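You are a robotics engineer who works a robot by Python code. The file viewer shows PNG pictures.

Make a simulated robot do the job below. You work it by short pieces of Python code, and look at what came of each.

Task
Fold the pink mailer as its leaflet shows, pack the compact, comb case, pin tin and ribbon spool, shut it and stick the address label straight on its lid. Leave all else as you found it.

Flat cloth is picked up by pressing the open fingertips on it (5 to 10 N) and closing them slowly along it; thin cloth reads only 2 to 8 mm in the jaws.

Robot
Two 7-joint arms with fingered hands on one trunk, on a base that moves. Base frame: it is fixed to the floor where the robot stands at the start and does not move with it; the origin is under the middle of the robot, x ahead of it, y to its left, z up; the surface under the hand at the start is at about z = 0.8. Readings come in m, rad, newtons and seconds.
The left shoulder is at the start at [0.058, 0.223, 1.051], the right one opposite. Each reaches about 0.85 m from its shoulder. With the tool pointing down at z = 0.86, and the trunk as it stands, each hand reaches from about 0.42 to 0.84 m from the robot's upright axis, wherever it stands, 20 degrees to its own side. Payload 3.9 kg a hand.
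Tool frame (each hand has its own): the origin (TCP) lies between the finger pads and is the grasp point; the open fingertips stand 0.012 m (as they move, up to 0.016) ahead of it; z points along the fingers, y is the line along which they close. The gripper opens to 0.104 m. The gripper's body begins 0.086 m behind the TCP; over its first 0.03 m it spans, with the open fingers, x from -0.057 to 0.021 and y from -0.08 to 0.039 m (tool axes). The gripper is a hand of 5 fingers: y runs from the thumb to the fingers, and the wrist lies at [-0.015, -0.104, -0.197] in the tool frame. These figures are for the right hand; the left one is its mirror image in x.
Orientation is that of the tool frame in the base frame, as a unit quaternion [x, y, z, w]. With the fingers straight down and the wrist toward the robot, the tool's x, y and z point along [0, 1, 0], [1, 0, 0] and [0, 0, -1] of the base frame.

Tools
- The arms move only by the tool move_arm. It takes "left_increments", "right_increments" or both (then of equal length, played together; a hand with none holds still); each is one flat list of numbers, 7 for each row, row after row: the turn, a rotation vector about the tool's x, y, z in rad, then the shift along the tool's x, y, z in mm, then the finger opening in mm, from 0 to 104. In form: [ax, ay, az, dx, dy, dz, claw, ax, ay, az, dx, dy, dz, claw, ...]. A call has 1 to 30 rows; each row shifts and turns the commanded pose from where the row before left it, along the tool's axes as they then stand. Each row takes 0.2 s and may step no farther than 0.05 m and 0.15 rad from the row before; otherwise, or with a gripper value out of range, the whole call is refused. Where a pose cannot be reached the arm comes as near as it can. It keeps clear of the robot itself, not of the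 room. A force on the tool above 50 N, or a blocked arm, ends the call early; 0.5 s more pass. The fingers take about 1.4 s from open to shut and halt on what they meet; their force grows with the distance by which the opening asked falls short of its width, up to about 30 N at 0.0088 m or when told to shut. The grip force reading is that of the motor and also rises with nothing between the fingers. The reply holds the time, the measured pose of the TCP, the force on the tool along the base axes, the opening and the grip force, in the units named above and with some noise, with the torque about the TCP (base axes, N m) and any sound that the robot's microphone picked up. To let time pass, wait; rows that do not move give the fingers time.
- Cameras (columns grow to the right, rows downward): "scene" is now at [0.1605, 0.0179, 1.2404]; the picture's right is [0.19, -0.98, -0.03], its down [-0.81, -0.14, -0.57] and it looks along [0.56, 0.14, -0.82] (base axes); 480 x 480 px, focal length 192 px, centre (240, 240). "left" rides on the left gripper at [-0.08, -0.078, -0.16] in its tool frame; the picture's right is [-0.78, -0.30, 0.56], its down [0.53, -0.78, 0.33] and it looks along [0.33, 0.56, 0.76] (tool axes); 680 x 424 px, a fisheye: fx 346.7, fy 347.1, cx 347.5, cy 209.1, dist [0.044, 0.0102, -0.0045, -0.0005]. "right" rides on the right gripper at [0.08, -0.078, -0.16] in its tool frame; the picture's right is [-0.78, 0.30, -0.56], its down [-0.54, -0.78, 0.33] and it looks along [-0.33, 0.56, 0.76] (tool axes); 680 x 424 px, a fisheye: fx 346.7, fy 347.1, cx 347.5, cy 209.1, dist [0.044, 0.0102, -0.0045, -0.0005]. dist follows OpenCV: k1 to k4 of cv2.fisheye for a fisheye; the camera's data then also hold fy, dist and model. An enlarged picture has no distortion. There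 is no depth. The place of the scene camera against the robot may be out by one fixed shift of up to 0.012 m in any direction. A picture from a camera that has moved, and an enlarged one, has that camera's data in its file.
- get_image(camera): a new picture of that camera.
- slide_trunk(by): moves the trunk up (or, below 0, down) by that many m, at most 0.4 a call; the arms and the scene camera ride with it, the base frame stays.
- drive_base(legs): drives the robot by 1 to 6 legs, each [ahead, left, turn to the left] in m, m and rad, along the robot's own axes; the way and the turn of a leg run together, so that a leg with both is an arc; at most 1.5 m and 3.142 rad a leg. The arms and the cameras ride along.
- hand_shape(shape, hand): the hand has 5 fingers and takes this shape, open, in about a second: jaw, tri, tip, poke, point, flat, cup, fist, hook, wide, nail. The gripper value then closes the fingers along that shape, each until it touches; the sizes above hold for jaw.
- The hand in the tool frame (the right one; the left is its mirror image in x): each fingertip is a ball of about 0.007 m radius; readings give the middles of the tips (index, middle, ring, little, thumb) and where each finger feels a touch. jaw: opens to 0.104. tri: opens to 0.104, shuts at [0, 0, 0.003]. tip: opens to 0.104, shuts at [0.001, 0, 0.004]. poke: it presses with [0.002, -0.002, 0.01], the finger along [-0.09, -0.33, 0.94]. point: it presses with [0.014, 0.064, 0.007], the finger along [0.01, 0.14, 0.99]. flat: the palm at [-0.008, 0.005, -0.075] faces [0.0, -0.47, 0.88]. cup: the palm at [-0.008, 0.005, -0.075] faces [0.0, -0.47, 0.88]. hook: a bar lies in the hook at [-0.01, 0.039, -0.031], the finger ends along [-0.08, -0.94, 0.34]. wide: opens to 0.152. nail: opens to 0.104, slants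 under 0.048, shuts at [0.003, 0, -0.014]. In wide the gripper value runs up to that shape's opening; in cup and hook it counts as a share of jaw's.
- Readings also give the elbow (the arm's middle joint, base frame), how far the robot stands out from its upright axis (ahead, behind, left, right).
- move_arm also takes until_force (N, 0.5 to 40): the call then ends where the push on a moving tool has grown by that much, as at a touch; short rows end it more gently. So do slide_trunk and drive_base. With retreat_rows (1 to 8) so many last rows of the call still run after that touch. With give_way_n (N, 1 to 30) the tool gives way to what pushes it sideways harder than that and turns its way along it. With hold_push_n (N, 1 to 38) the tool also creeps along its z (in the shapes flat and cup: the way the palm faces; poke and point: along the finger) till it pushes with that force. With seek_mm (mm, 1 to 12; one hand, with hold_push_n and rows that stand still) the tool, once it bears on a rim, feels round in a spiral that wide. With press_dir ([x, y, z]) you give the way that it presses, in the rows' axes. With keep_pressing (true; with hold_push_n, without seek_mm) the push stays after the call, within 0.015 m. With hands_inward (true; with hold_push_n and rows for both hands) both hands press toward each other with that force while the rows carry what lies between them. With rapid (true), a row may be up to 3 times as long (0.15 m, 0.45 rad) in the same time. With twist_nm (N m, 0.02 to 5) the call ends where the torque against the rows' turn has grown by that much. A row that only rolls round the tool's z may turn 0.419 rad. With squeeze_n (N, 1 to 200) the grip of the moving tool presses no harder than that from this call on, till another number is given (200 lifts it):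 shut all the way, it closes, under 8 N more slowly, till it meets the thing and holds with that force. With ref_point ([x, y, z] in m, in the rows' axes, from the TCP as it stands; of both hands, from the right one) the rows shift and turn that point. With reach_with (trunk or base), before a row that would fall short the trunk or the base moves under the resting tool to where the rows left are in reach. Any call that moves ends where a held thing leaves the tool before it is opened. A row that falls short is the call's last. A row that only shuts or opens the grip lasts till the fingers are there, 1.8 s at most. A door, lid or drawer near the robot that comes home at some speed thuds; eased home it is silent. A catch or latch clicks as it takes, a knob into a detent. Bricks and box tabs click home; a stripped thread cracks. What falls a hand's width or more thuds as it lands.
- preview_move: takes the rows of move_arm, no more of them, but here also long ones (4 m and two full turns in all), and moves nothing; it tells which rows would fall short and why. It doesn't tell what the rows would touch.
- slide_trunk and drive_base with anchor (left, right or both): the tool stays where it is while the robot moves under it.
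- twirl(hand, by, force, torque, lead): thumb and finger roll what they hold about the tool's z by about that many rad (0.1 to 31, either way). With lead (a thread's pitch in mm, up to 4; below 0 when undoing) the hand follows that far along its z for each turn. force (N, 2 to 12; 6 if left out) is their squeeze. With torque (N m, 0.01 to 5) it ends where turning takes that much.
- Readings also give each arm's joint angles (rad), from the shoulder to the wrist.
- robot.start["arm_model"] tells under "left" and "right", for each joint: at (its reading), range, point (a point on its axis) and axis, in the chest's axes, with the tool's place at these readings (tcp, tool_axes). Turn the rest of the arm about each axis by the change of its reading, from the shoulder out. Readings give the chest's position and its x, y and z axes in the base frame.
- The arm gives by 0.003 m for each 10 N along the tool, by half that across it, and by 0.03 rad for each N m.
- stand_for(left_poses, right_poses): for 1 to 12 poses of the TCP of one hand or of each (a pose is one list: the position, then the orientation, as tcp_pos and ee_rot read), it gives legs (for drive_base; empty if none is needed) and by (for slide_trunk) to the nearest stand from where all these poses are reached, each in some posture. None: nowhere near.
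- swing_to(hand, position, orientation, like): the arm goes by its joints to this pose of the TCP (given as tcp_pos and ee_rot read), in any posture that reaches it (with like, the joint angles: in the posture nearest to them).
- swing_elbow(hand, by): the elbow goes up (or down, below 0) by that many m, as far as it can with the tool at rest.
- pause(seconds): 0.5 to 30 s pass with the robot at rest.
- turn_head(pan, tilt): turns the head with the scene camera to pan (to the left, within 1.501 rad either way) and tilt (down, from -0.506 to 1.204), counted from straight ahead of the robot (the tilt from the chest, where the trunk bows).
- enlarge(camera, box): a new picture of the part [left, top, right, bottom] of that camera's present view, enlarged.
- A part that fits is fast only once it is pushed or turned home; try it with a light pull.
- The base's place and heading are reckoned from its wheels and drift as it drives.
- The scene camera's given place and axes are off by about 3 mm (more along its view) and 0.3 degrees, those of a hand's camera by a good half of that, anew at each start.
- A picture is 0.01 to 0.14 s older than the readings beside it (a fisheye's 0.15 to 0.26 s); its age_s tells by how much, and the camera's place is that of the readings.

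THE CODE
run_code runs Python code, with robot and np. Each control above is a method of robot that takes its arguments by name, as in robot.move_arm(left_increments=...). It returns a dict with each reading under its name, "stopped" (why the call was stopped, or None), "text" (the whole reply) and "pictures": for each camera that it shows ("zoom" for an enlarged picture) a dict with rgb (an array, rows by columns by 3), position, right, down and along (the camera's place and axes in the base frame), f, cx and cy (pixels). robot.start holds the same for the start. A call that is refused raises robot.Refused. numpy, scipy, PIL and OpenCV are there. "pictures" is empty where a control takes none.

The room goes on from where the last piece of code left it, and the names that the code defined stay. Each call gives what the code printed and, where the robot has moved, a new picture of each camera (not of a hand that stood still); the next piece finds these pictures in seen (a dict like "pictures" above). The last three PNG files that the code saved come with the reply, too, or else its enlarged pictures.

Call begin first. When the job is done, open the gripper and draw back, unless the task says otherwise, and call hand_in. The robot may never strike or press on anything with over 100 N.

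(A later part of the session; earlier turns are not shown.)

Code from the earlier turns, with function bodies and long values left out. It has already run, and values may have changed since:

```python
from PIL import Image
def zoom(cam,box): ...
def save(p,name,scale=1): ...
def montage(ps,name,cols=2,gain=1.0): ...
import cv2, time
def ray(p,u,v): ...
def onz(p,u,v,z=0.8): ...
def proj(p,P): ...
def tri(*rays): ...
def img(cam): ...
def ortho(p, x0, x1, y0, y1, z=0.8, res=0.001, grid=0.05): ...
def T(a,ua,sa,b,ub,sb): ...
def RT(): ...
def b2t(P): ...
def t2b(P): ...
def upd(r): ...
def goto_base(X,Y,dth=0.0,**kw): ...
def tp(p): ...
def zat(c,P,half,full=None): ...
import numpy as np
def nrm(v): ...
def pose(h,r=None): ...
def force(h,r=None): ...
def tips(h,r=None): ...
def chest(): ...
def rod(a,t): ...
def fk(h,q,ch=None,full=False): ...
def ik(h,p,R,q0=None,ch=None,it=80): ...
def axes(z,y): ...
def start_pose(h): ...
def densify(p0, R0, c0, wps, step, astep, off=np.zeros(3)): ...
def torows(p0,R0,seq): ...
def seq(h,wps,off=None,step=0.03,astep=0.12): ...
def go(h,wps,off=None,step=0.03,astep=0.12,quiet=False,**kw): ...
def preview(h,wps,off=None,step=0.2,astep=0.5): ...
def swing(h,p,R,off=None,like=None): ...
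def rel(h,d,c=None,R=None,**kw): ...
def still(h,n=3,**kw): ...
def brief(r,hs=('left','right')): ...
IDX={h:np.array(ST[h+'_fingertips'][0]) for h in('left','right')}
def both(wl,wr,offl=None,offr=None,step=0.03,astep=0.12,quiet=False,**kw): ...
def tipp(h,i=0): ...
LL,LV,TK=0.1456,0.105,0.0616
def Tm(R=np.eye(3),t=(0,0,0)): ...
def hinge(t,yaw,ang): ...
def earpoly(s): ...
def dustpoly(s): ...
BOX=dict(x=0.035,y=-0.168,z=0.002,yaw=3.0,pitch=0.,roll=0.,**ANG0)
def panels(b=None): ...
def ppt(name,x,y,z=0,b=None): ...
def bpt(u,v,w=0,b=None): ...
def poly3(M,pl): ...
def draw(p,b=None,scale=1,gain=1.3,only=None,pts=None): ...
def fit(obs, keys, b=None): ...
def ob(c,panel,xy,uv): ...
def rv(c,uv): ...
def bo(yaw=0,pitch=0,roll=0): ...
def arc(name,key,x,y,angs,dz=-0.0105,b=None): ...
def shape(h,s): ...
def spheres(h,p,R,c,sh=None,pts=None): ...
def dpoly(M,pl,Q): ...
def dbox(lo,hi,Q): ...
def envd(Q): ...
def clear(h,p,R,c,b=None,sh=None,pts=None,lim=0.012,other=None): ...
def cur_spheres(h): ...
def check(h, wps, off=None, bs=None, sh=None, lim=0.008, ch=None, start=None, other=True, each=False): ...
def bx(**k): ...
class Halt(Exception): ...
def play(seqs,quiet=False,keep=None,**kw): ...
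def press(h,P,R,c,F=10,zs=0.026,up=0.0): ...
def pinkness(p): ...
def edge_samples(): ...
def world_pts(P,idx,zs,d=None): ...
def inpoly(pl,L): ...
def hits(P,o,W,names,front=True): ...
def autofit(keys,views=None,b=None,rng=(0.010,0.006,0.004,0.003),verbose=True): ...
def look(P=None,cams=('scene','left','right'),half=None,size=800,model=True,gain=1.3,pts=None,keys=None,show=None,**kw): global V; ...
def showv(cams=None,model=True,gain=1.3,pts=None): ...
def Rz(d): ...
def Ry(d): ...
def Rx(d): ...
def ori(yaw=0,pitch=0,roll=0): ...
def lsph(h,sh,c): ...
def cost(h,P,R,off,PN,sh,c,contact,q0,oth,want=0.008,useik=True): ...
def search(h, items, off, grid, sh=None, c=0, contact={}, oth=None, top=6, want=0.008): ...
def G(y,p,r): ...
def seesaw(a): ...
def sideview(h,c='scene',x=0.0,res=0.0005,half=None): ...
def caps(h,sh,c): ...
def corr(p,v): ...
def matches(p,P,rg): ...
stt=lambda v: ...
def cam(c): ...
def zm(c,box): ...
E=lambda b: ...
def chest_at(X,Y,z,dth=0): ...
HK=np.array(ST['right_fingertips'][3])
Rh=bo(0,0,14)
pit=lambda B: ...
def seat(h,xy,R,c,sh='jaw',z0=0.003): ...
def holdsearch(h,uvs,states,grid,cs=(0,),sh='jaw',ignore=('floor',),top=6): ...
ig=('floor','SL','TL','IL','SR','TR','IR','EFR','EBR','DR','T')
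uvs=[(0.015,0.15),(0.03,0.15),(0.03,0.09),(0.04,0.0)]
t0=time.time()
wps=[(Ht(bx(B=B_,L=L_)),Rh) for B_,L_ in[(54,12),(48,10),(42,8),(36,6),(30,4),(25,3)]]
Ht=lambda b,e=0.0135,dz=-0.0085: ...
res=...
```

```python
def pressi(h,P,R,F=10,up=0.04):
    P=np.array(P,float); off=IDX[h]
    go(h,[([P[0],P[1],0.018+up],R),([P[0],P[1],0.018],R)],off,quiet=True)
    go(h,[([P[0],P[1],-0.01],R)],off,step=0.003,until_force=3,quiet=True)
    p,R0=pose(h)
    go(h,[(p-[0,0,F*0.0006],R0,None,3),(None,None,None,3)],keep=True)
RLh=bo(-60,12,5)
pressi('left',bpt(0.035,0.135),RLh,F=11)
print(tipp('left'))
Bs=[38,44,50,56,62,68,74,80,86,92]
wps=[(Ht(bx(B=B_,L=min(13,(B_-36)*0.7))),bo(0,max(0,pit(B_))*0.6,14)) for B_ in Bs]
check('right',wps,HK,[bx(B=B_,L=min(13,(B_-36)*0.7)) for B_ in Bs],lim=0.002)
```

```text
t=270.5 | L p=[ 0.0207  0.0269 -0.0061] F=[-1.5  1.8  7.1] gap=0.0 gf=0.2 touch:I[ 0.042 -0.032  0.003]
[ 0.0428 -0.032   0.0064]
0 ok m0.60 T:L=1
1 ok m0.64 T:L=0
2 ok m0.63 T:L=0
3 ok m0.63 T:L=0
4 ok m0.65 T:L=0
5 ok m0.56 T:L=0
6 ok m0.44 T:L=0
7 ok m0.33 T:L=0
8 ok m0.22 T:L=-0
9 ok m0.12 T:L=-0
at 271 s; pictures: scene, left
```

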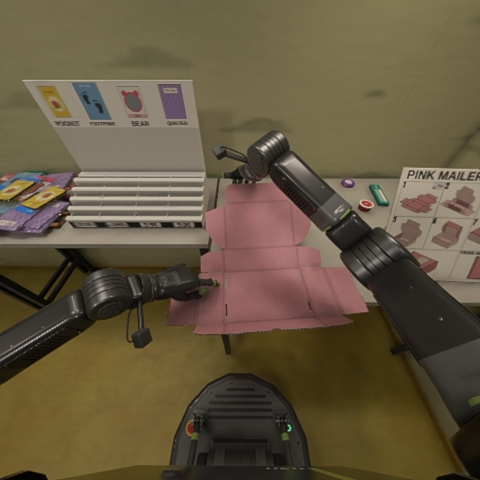

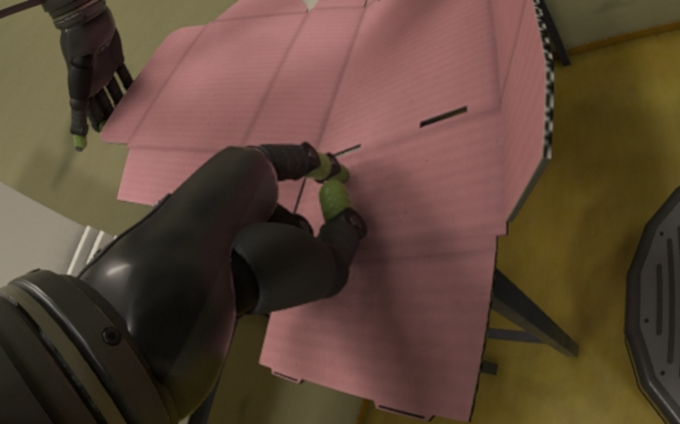

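```python
rel('left',[0,0,-0.004],keep=True); still('left',3,keep=True); print(tipp('left'))
go('right',wps[:6],HK,step=0.008); BOX.update(B=68,L=13)
look(size=640,half={'scene':110},keys='x y yaw pitch roll B L',P=bpt(0.06,0,0.1))
print(E(BOX),tipp('right',3),Ht(BOX))
```

```text
off target left [ 0.0017 -0.0002  0.0093] 0.027
t=271.2 | L p=[ 0.0223  0.0271 -0.0054] F=[-2.1  3.3 10.6] gap=0.0 gf=0.0 touch:I[ 0.044 -0.033  0.003]
  off target left [ 0.0019 -0.0007  0.0093] 0.027
t=272.1 | L p=[ 0.0225  0.0266 -0.0054] F=[-2.2  2.  10.5] gap=0.0 gf=0.1 touch:I[ 0.045 -0.033  0.004]
[ 0.044  -0.033   0.0088]
t=278.4 | R p=[ 0.1318 -0.0954  0.2358] F=[ 1.2  1.  -0.7] gap=39.9 gf=0.1 touch:L[ 0.15  -0.147  0.256]
x=0.0201 y=-0.1701 yaw=4.0 pitch=-0.6 roll=0.1 B=70.0 L=9.7 | n [214, 90, 79] med 0.58
[ 0.1506 -0.1814  0.2716] [ 0.1543 -0.1476  0.2552] [ 0.1554 -0.1509  0.2573]
at 278 s; pictures: scene, right, left, a.png
```

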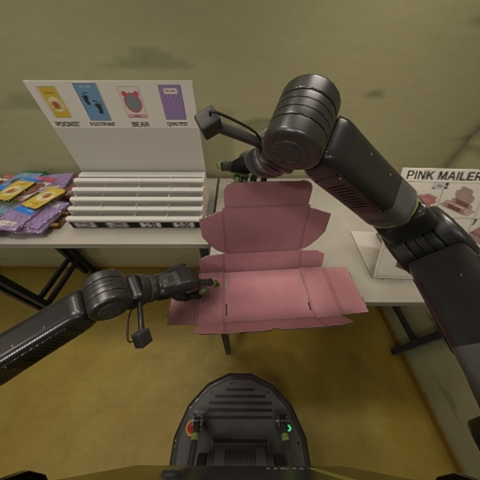

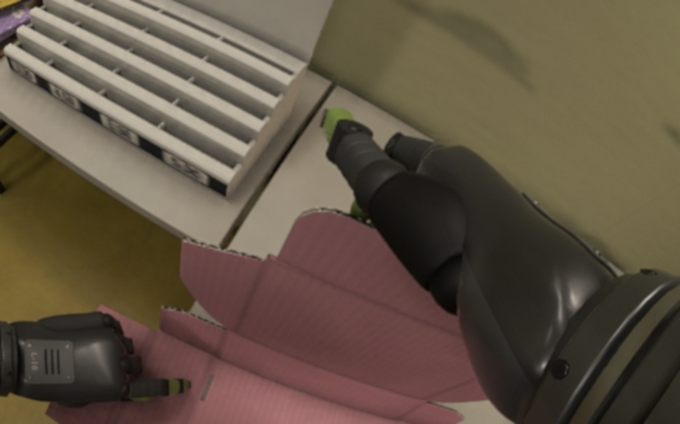

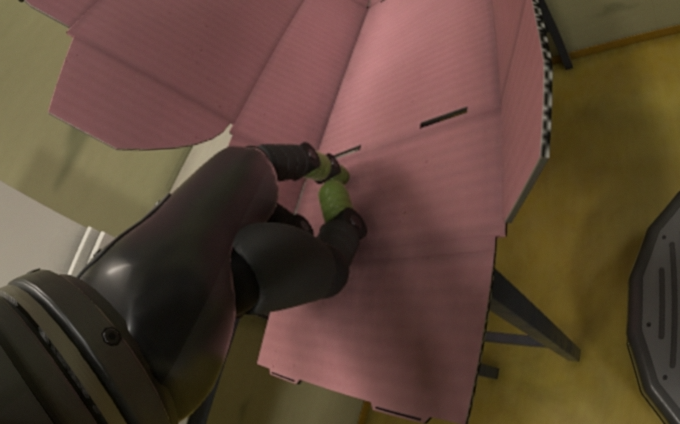

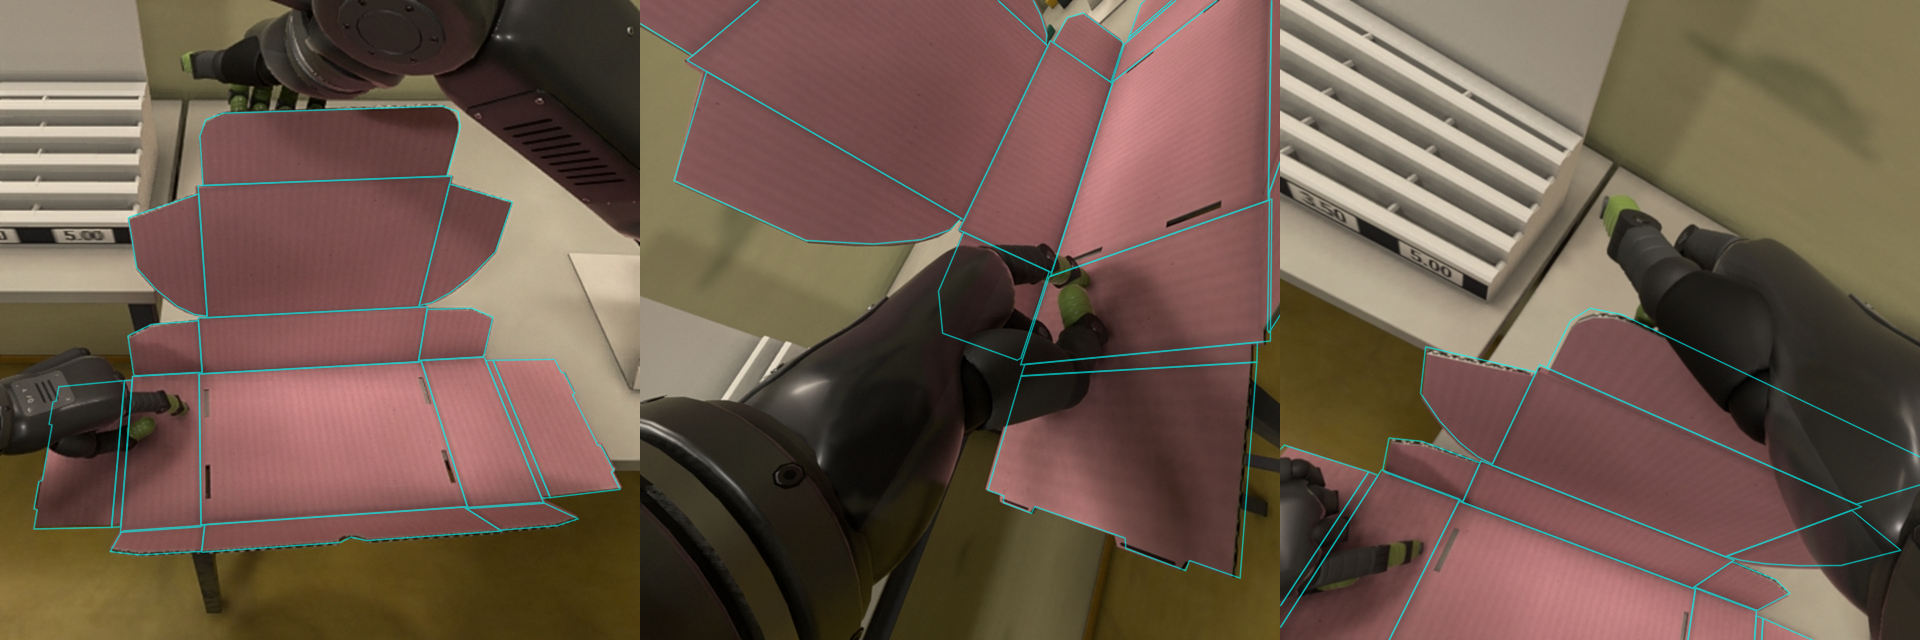

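```python
go('right',wps[6:],HK,step=0.008); BOX.update(B=93,L=11,pitch=0,roll=0)
look(size=640,half={'scene':120},keys='x y yaw B L',P=bpt(0.03,0,0.1))
back=[(Ht(bx(B=B_,L=L_),0.012),bo(0,max(0,pit(B_))*0.6,14)) for B_,L_ in[(86,10),(80,8),(74,6),(68,3),(62,0),(57,-2)]]
go('right',back,HK,step=0.012); BOX.update(B=64,L=-1)
look(size=640,half={'scene':110},keys='x y yaw B L',P=bpt(0.06,0,0.1),rng=(0.02,0.01,0.005,0.003))
print(E(BOX),tipp('right',3),Ht(BOX))
```

```text
t=282.2 | R p=[ 0.0261 -0.1008  0.2369] F=[ 0.8 -0.2 -0.2] gap=39.9 gf=0.0 touch:L[ 0.038 -0.154  0.259]
x=0.0197 y=-0.1704 yaw=3.8 B=94.7 L=9.9 | n [134, 63, 90] med 0.60
t=286.8 | R p=[ 0.2229 -0.0943  0.198 ] F=[ 0.1  1.1 -0.4] gap=39.9 gf=0.0
x=0.0204 y=-0.1701 yaw=3.8 B=56.6 L=2.9 | n [235, 108, 50] med 0.59
[ 0.2363 -0.1759  0.2388] [ 0.2488 -0.1459  0.2168] [ 0.2357 -0.1459  0.2229]
at 287 s; pictures: scene, right, left, a.png
```

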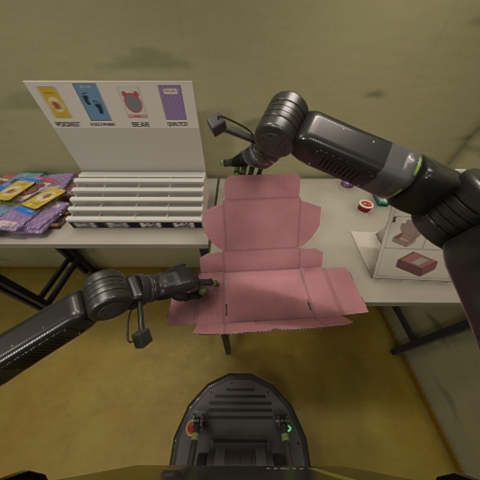

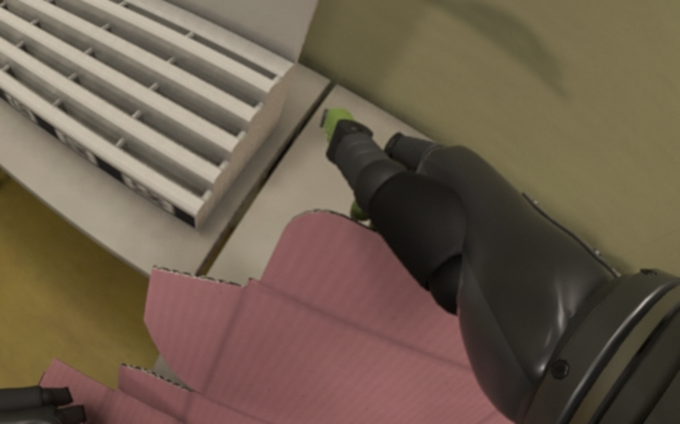

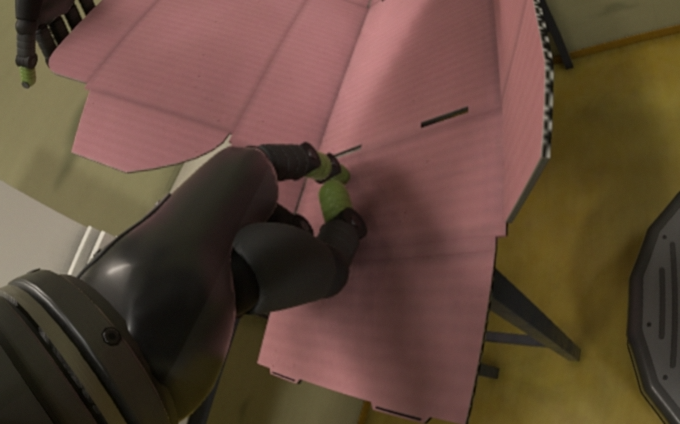

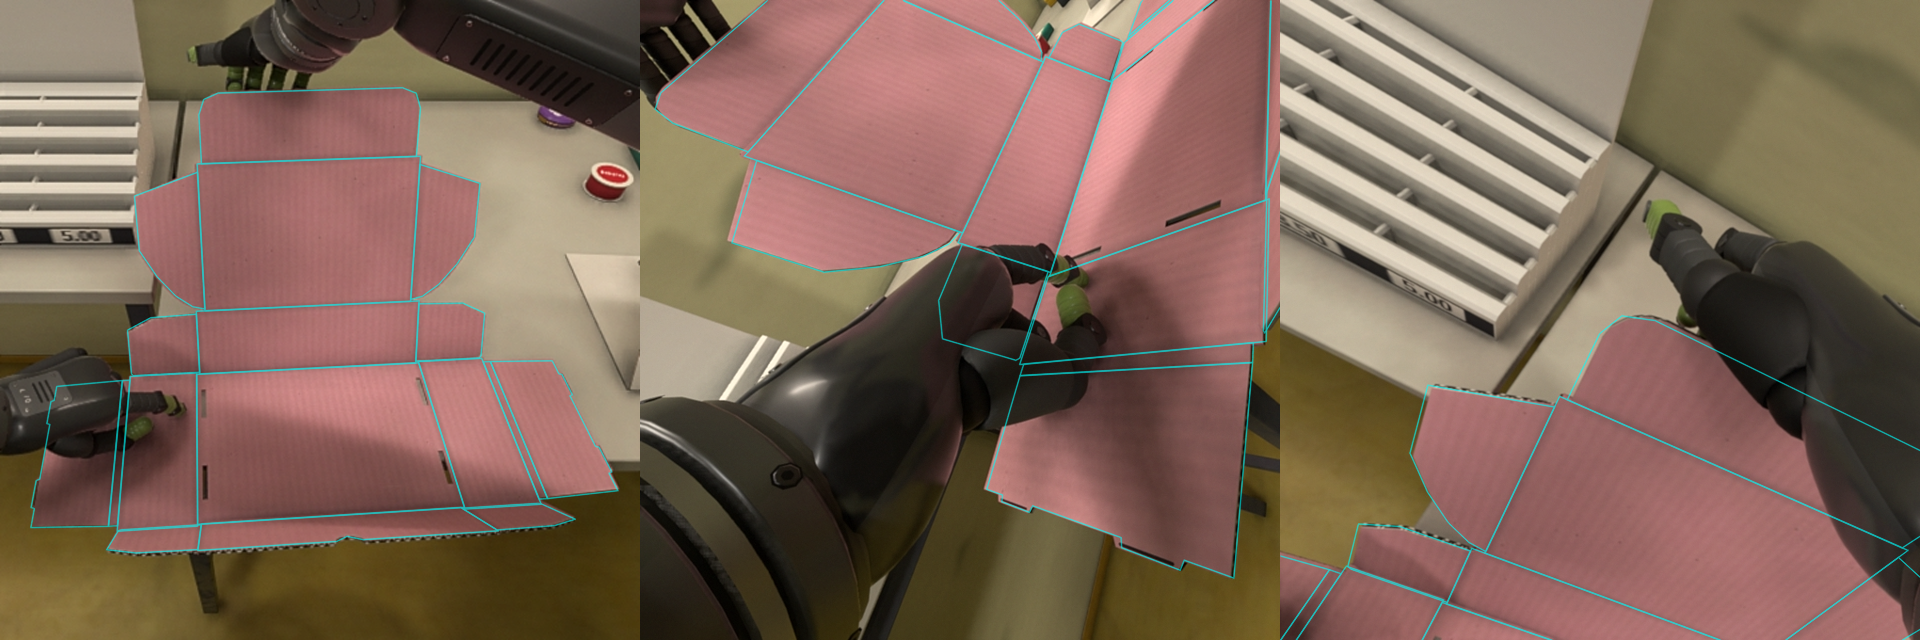

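```python
P=tipp('right',3)
go('right',[(P+[0.015,0,0.0],None),(P+[0.025,0,0.05],None),([0.2,-0.22,0.30],bo(0,0,10))],HK,step=0.015,quiet=True)
rel('left',[0,0.0,0.08],keep=False,quiet=True)
goto_base(-0.53,-0.14); upd(robot.slide_trunk(by=0.07)); print(chest()[0])
shape('left','jaw'); shape('right','point')
go('right',[([0.03,-0.33,0.2],bo(10,10)),([-0.06,-0.30,0.12],bo(15,15))],IDX['right'],quiet=True)
go('left',[([-0.04,0.04,0.15],bo(-40))],quiet=True)
look(size=640,keys='x y yaw B L F',P=bpt(0.03,0,0.06),half={'scene':85})
```

```text
[-0.5555 -0.1421  0.3868]
x=0.0168 y=-0.1663 yaw=4.3 B=56.9 L=1.8(+-2) F=55.6 | n [206, 139, 118] med 0.47
at 303 s; pictures: scene, right, left, a.png
```

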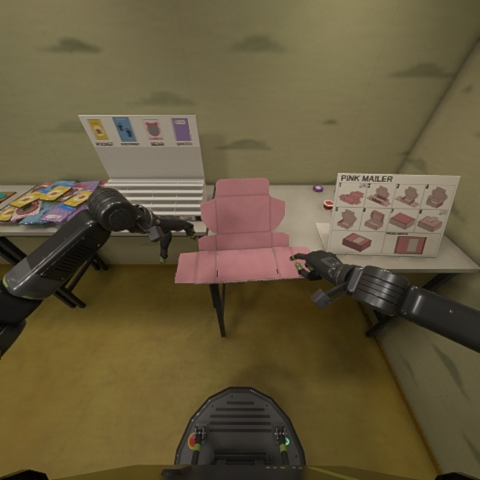

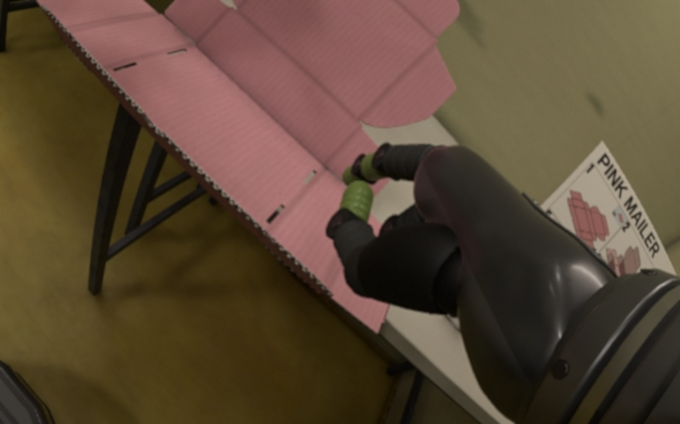

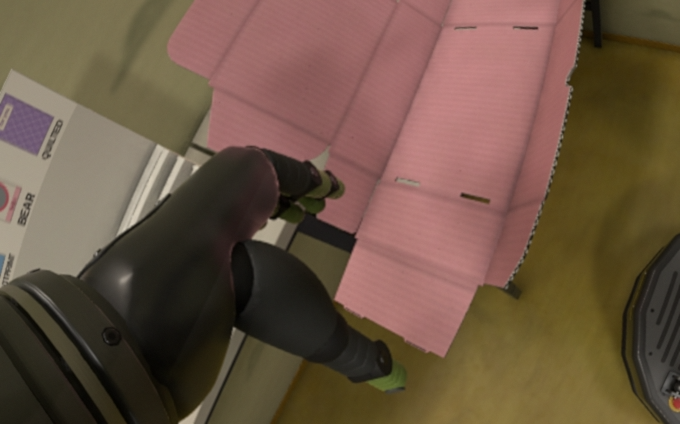

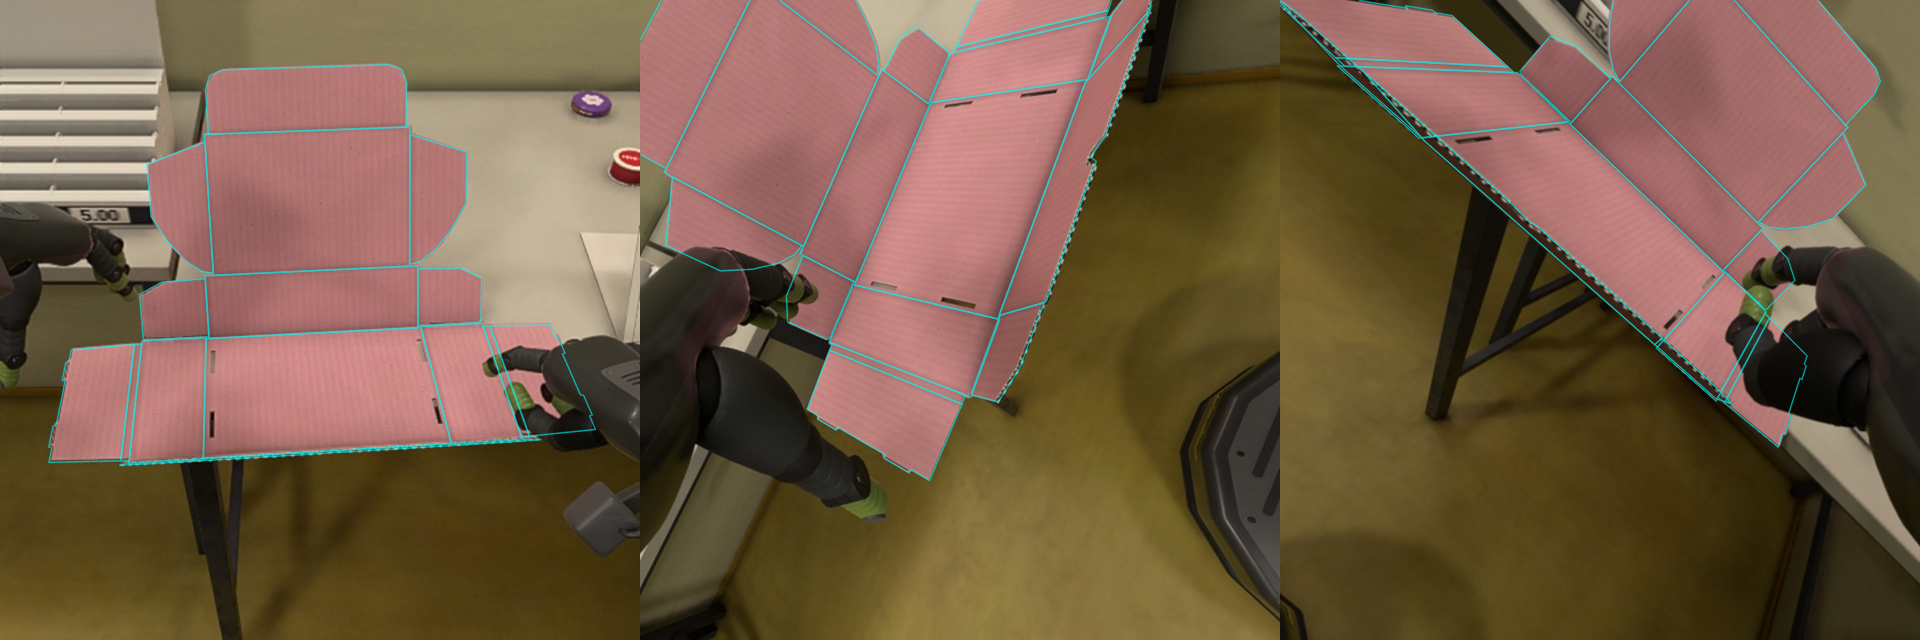

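```python
Ph=bpt(0.018,0.04); RLh=bo(-90,0,0)
check('left',[([Ph[0],Ph[1],0.13],RLh,80),([Ph[0],Ph[1],0.015],RLh,80)],bs=None)
press('left',Ph,RLh,80,F=15,up=0.1)
def fpath(A): return [(p,bo(25,pi)) for p,pi in zip(arc('F','F',0.054,-0.03,A,dz=-0.009),np.interp(A,[45,90,135],[35,15,5]))]
A=[42,55,70,85,100,110,118,126,134,142]
w2=fpath(A)
wp=[([-0.10,-0.25,0.085],bo(25,25)),([-0.125,-0.18,0.05],bo(25,35)),(w2[0][0]+[-0.012,0,0],bo(25,35))]
st=check('right',wp,IDX['right'])
check('right',w2,IDX['right'],[bx(F=a) for a in A],start=st,lim=0.012)
print(clear('left',*pose('left'),80,bx(F=142)))
```

```text
0 ok m0.67 
1 ok m0.59 floor:T=1 floor:I=1 floor:M=1 table:T=4 table:I=4 table:M=4 floor:R=5
  off target left [ 0.0007 -0.0014  0.0072] 0.015
t=309.9 | L p=[ 0.0347 -0.1289  0.0142] F=[-1.3  1.9 11.7] gap=80.9 gf=0.0 touch:M[ 0.046 -0.175  0.003],T[ 0.027 -0.075  0.002]
0 ok m0.20 
1 ok m0.24 
2 ok m0.39 
0 ok m0.46 F:I=-4
1 ok m0.41 F:I=-2
2 ok m0.38 F:I=-1
3 ok m0.38 F:I=0
4 ok m0.43 F:I=0
5 ok m0.47 F:I=0
6 ok m0.50 F:I=0
7 ok m0.54 F:I=0
8 ok m0.58 F:I=0
9 ok m0.61 F:I=0
{'floor:I': 0.0008173079308954351, 'floor:T': -0.0004106974964756434, 'floor:M': 0.000956951802503516, 'floor:R': 0.005096195462399601, 'table:I': 0.0038173079308954343, 'table:T': 0.002589302503524356, 'table:M': 0.003956951802503515, 'table:R': 0.0080961954623996}
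at 310 s; pictures: scene, left
```

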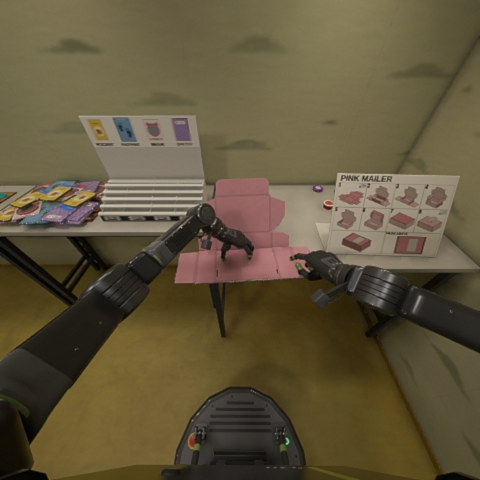

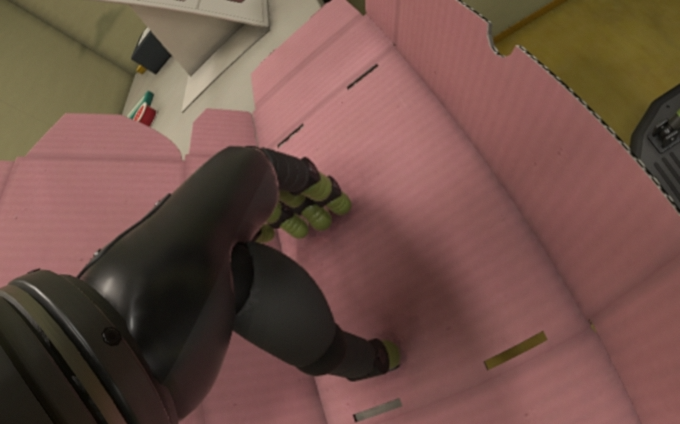

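```python
go('right',wp,IDX['right'],step=0.02,quiet=True)
go('right',w2[:5],IDX['right'],step=0.005)
go('right',w2[5:8]+[(None,None,None,3)],IDX['right'],step=0.005)
BOX['F']=122; look(size=640,keys='x y yaw F',half={'scene':85},rng=(0.012,0.006,0.004,0.003)); Image.open('a.png').save('d.png')
go('right',w2[6:0:-1],IDX['right'],step=0.008)
BOX['F']=80; look(size=640,keys='x y yaw F',half={'scene':85},rng=(0.015,0.008,0.004,0.003))
```

```text
t=316.2 | R p=[-0.1108 -0.187   0.0407] F=[-3.7 -2.7 -0.2] gap=0.0 gf=0.1 touch:I[-0.058 -0.144  0.049]
t=318.5 | R p=[-0.0863 -0.1852  0.0427] F=[-4.4 -1.1  0.9] gap=0.0 gf=0.1 touch:I[-0.03  -0.141  0.049]
x=0.0181 y=-0.1668 yaw=4.4 F=122.9 | n [176, 110, 151] med 0.59
t=321.0 | R p=[-0.142  -0.1871  0.008 ] F=[ 0.3 -0.3  0.3] gap=0.0 gf=0.1
x=0.0188 y=-0.1665 yaw=4.3 F=80.6 | n [281, 77, 98] med 0.64
at 321 s; pictures: scene, right, left, d.png, a.png
```

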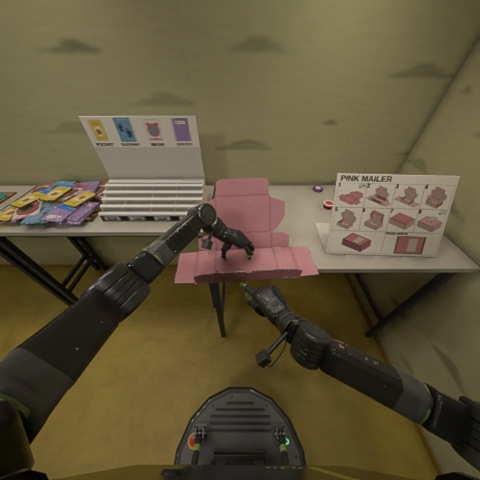

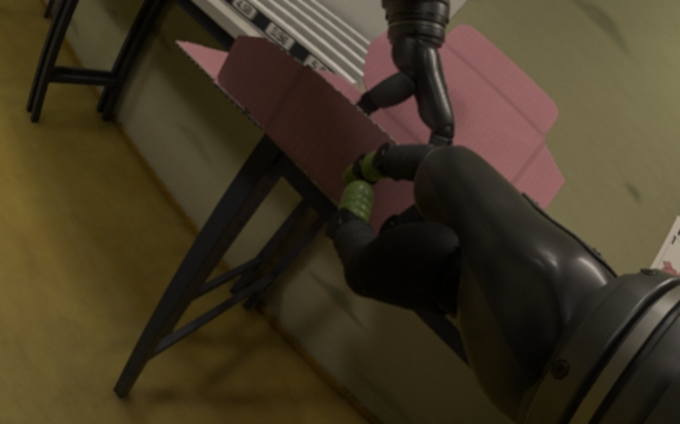

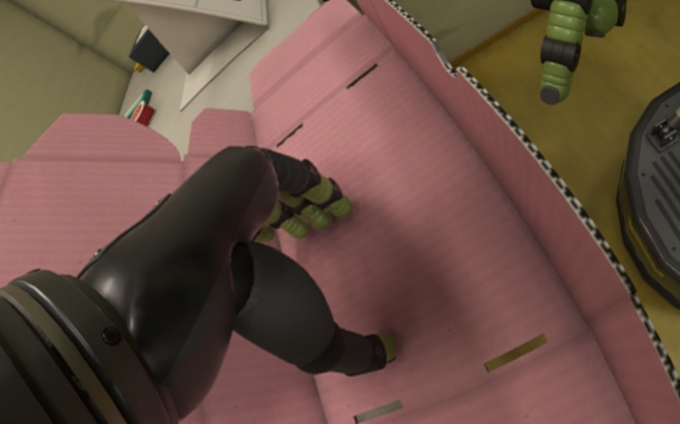

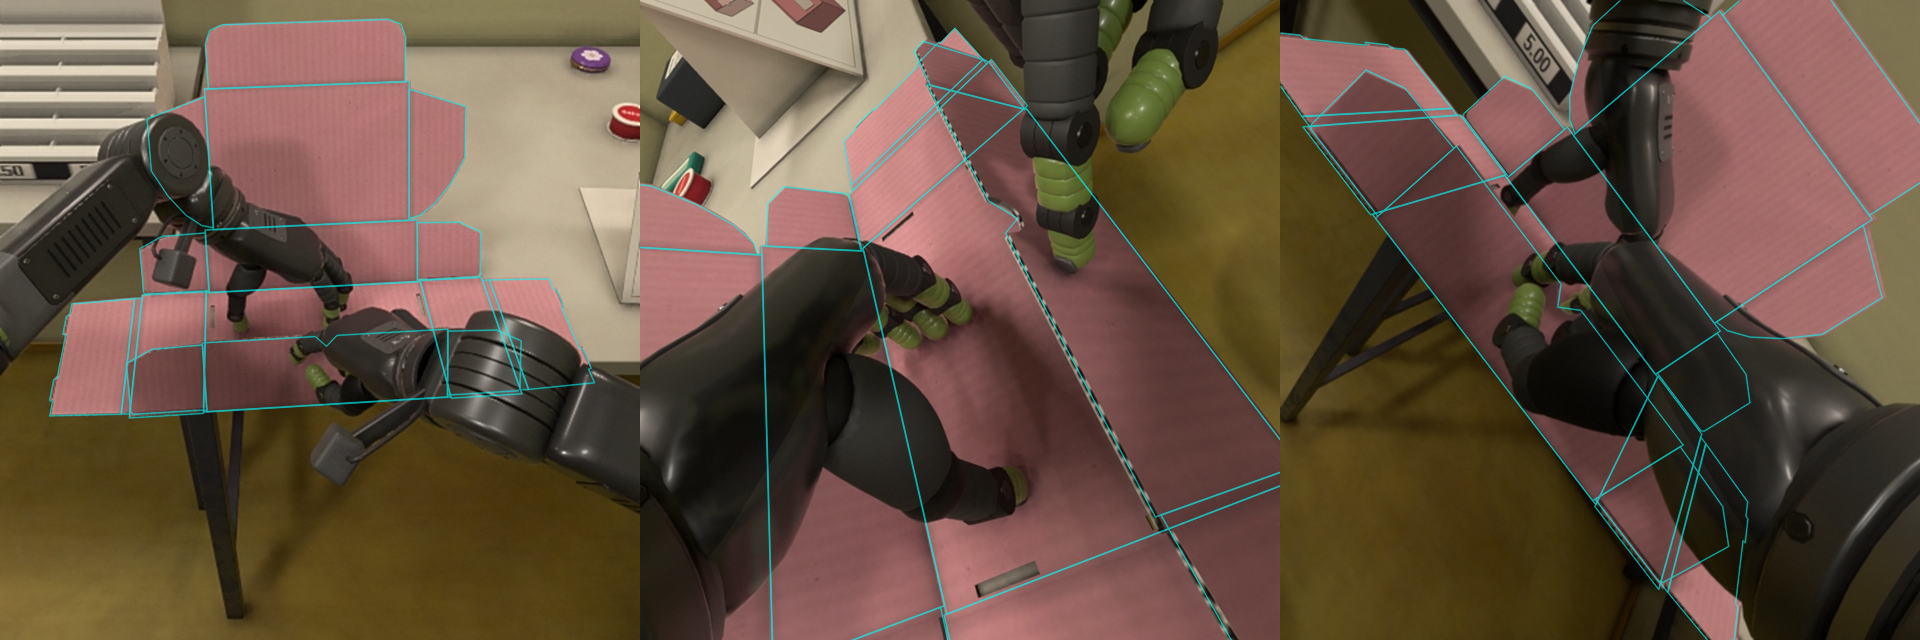

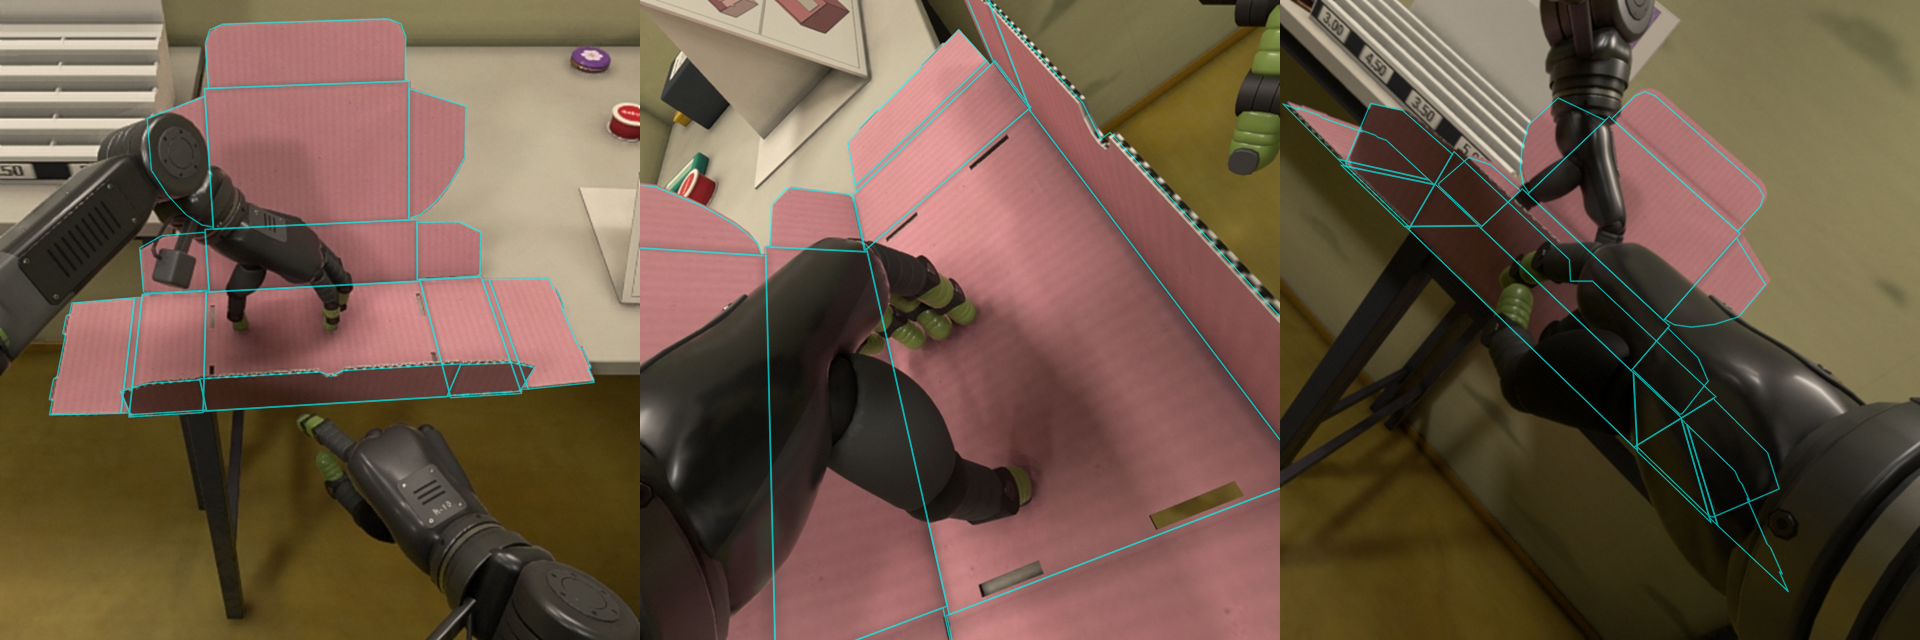

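```python
go('right',fpath([70,85,100,112,122,130,136,141])+[(None,None,None,3)],IDX['right'],step=0.005)
BOX['F']=137; look(size=640,keys='x y yaw F',half={'scene':85},rng=(0.012,0.006,0.004,0.003))
go('right',fpath([130,120,105,90,75]),IDX['right'],step=0.008)
BOX['F']=90; look(size=640,keys='x y yaw F',half={'scene':85},rng=(0.012,0.006,0.004,0.003))
```

```text
t=326.1 | R p=[-0.0699 -0.1809  0.0375] F=[-7.  -1.3  4.3] gap=96.3 gf=0.0 touch:I[-0.015 -0.137  0.041]
x=0.0215 y=-0.1653 yaw=4.6 F=140.2 | n [157, 104, 135] med 0.56
t=329.2 | R p=[-0.123  -0.1832  0.0268] F=[0.1 0.7 0.3] gap=96.3 gf=0.0
x=0.0213 y=-0.1650 yaw=4.5 F=96.8 | n [235, 98, 141] med 0.47
at 329 s; pictures: scene, right, a.png
```

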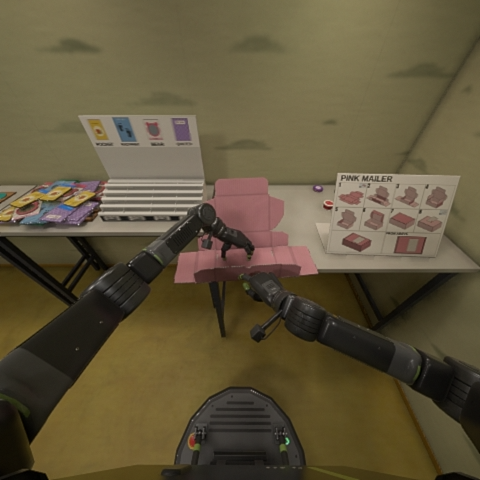

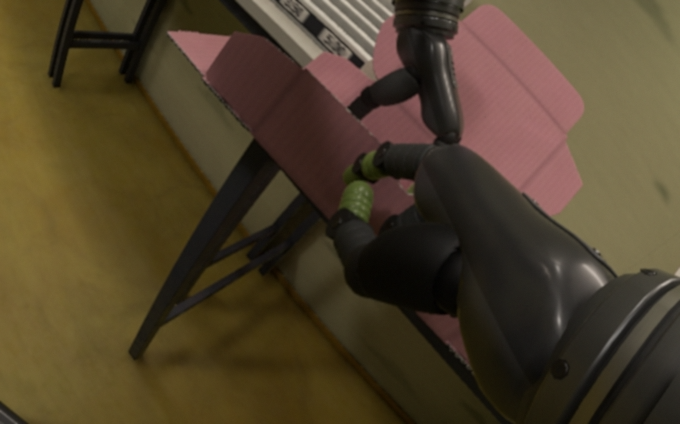

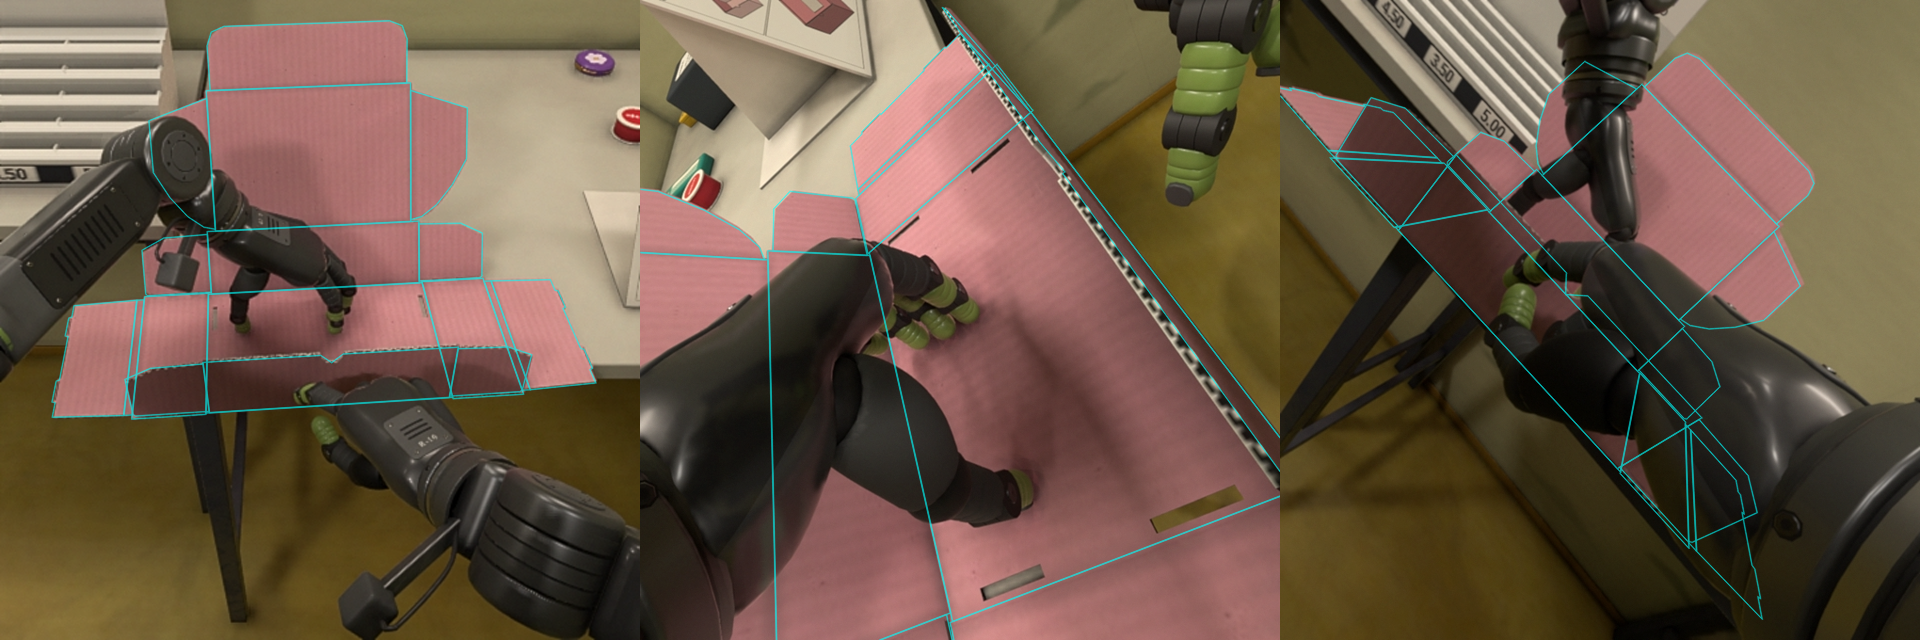

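```python
Rp=bo(25,0)
def fin(A,x=0.056): return [(p,Rp) for p in arc('F','F',x,0.035,A,dz=0.009)]
P1=fin([100])[0][0]
wp=[(tipp('right')+[-0.01,0,0.045],bo(25,15)),(P1+[0,0,0.04],Rp),(P1,Rp)]
st=check('right',wp,IDX['right'])
check('right',fin([85,70,55,45]),IDX['right'],[bx(F=a) for a in[85,70,55,45]],start=st)
go('right',wp,IDX['right'],step=0.012,quiet=True)
for tgt in(68,55):
    go('right',fin(np.arange(95,tgt-1,-(95-tgt)/4))+[(None,None,None,3)],IDX['right'],step=0.006)
    BOX['F']=tgt+2; look(size=640,keys='x y F',half={'scene':85},rng=(0.012,0.006,0.004,0.003))
    go('right',fin([80,92,103]),IDX['right'],step=0.008,quiet=True)
    BOX['F']=93; look(size=640,keys='x y F',half={'scene':85},rng=(0.012,0.006,0.004,0.003))
    if BOX['F']<92: break
```

```text
0 ok m0.26 
1 ok m0.30 
2 ok m0.52 F:I=0
0 ok m0.48 F:I=0
1 ok m0.43 F:I=0
2 ok m0.39 F:I=0
3 ok m0.37 F:I=0
t=335.6 | R p=[-0.1092 -0.2521  0.0561] F=[1.6 0.3 0.1] gap=0.0 gf=0.0 touch:I[-0.066 -0.21   0.055]
x=0.0211 y=-0.1649 F=69.5 | n [212, 89, 117] med 0.59
x=0.0217 y=-0.1648 F=82.7 | n [193, 73, 118] med 0.60
at 337 s; pictures: scene, right, a.png
```

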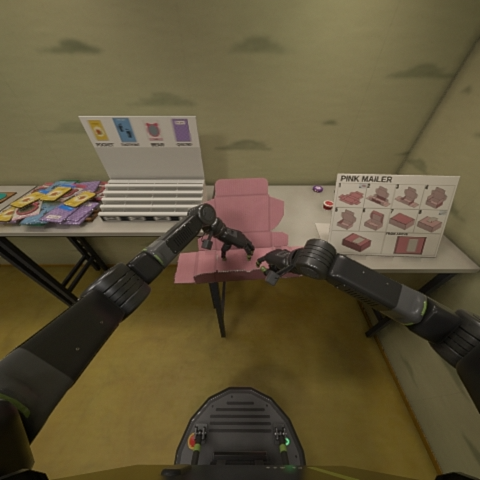

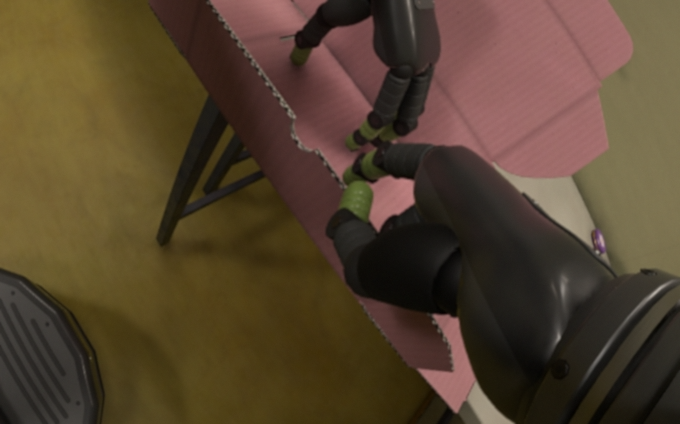

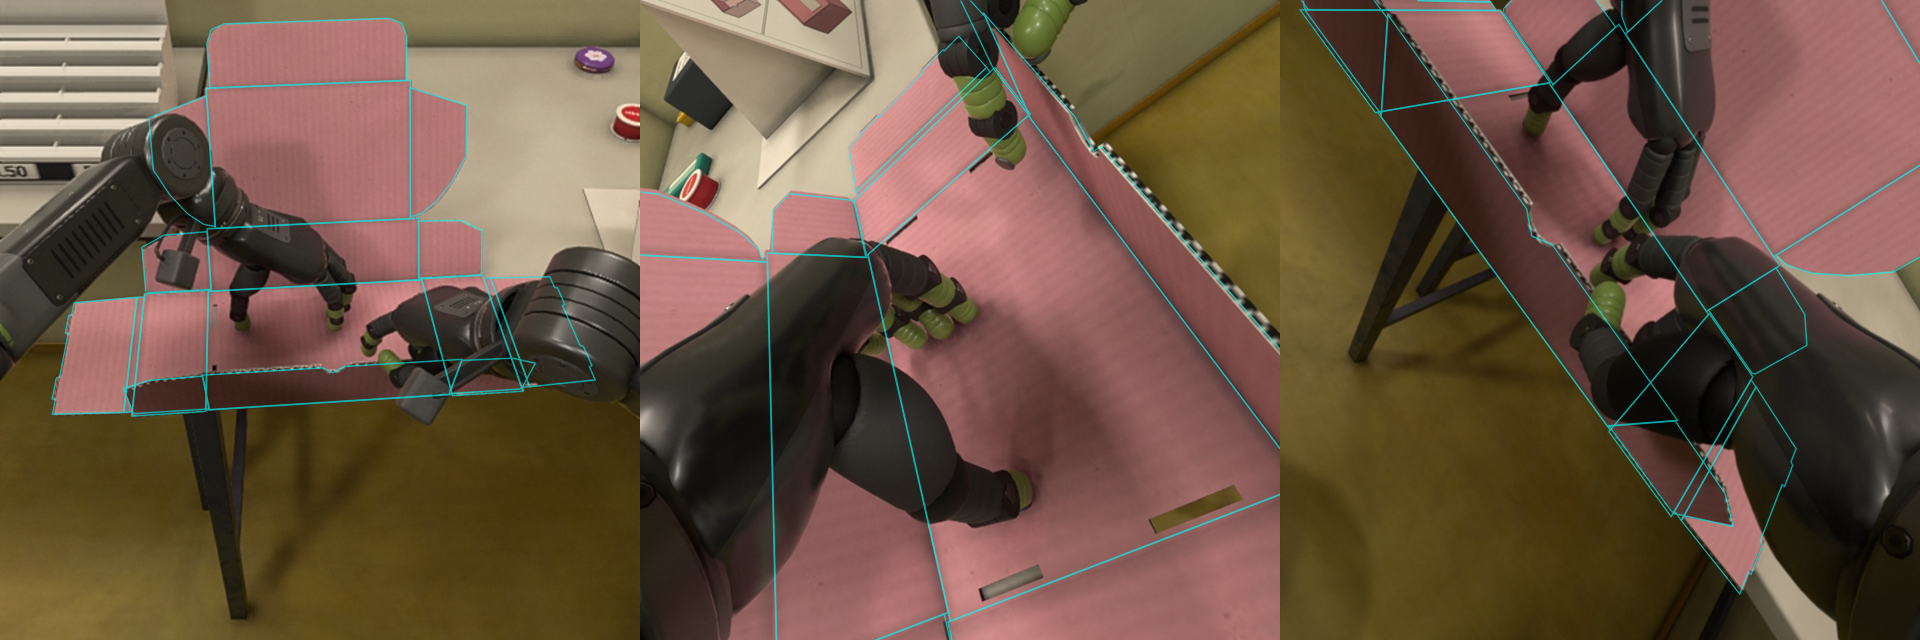

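```python
P0=fpath([72])[0]
go('right',[(tipp('right')+[0,0,0.035],Rp),(P0[0]+[-0.005,0,0.05],P0[1]),P0],IDX['right'],step=0.012,quiet=True)
go('right',fpath([85,100,112,122,128,133.5])+[(None,None,None,3)],IDX['right'],step=0.005)
BOX['F']=132; look(size=640,keys='x y yaw F',half={'scene':85},rng=(0.012,0.006,0.004,0.003))
go('right',fpath([120,105,90,75]),IDX['right'],step=0.008)
BOX['F']=90; look(size=640,keys='x y yaw F',half={'scene':85},rng=(0.012,0.006,0.004,0.003))
```

```text
t=344.7 | R p=[-0.0731 -0.1818  0.0401] F=[-4.4 -0.7  1.5] gap=0.1 gf=0.1 touch:I[-0.018 -0.138  0.041]
x=0.0206 y=-0.1657 yaw=4.7 F=137.7 | n [158, 98, 146] med 0.48
t=346.7 | R p=[-0.1206 -0.1862  0.0269] F=[-0.8  0.1  0.3] gap=0.1 gf=0.1
x=0.0205 y=-0.1651 yaw=4.6 F=100.2 | n [231, 102, 91] med 0.49
at 347 s; pictures: scene, right, a.png
```

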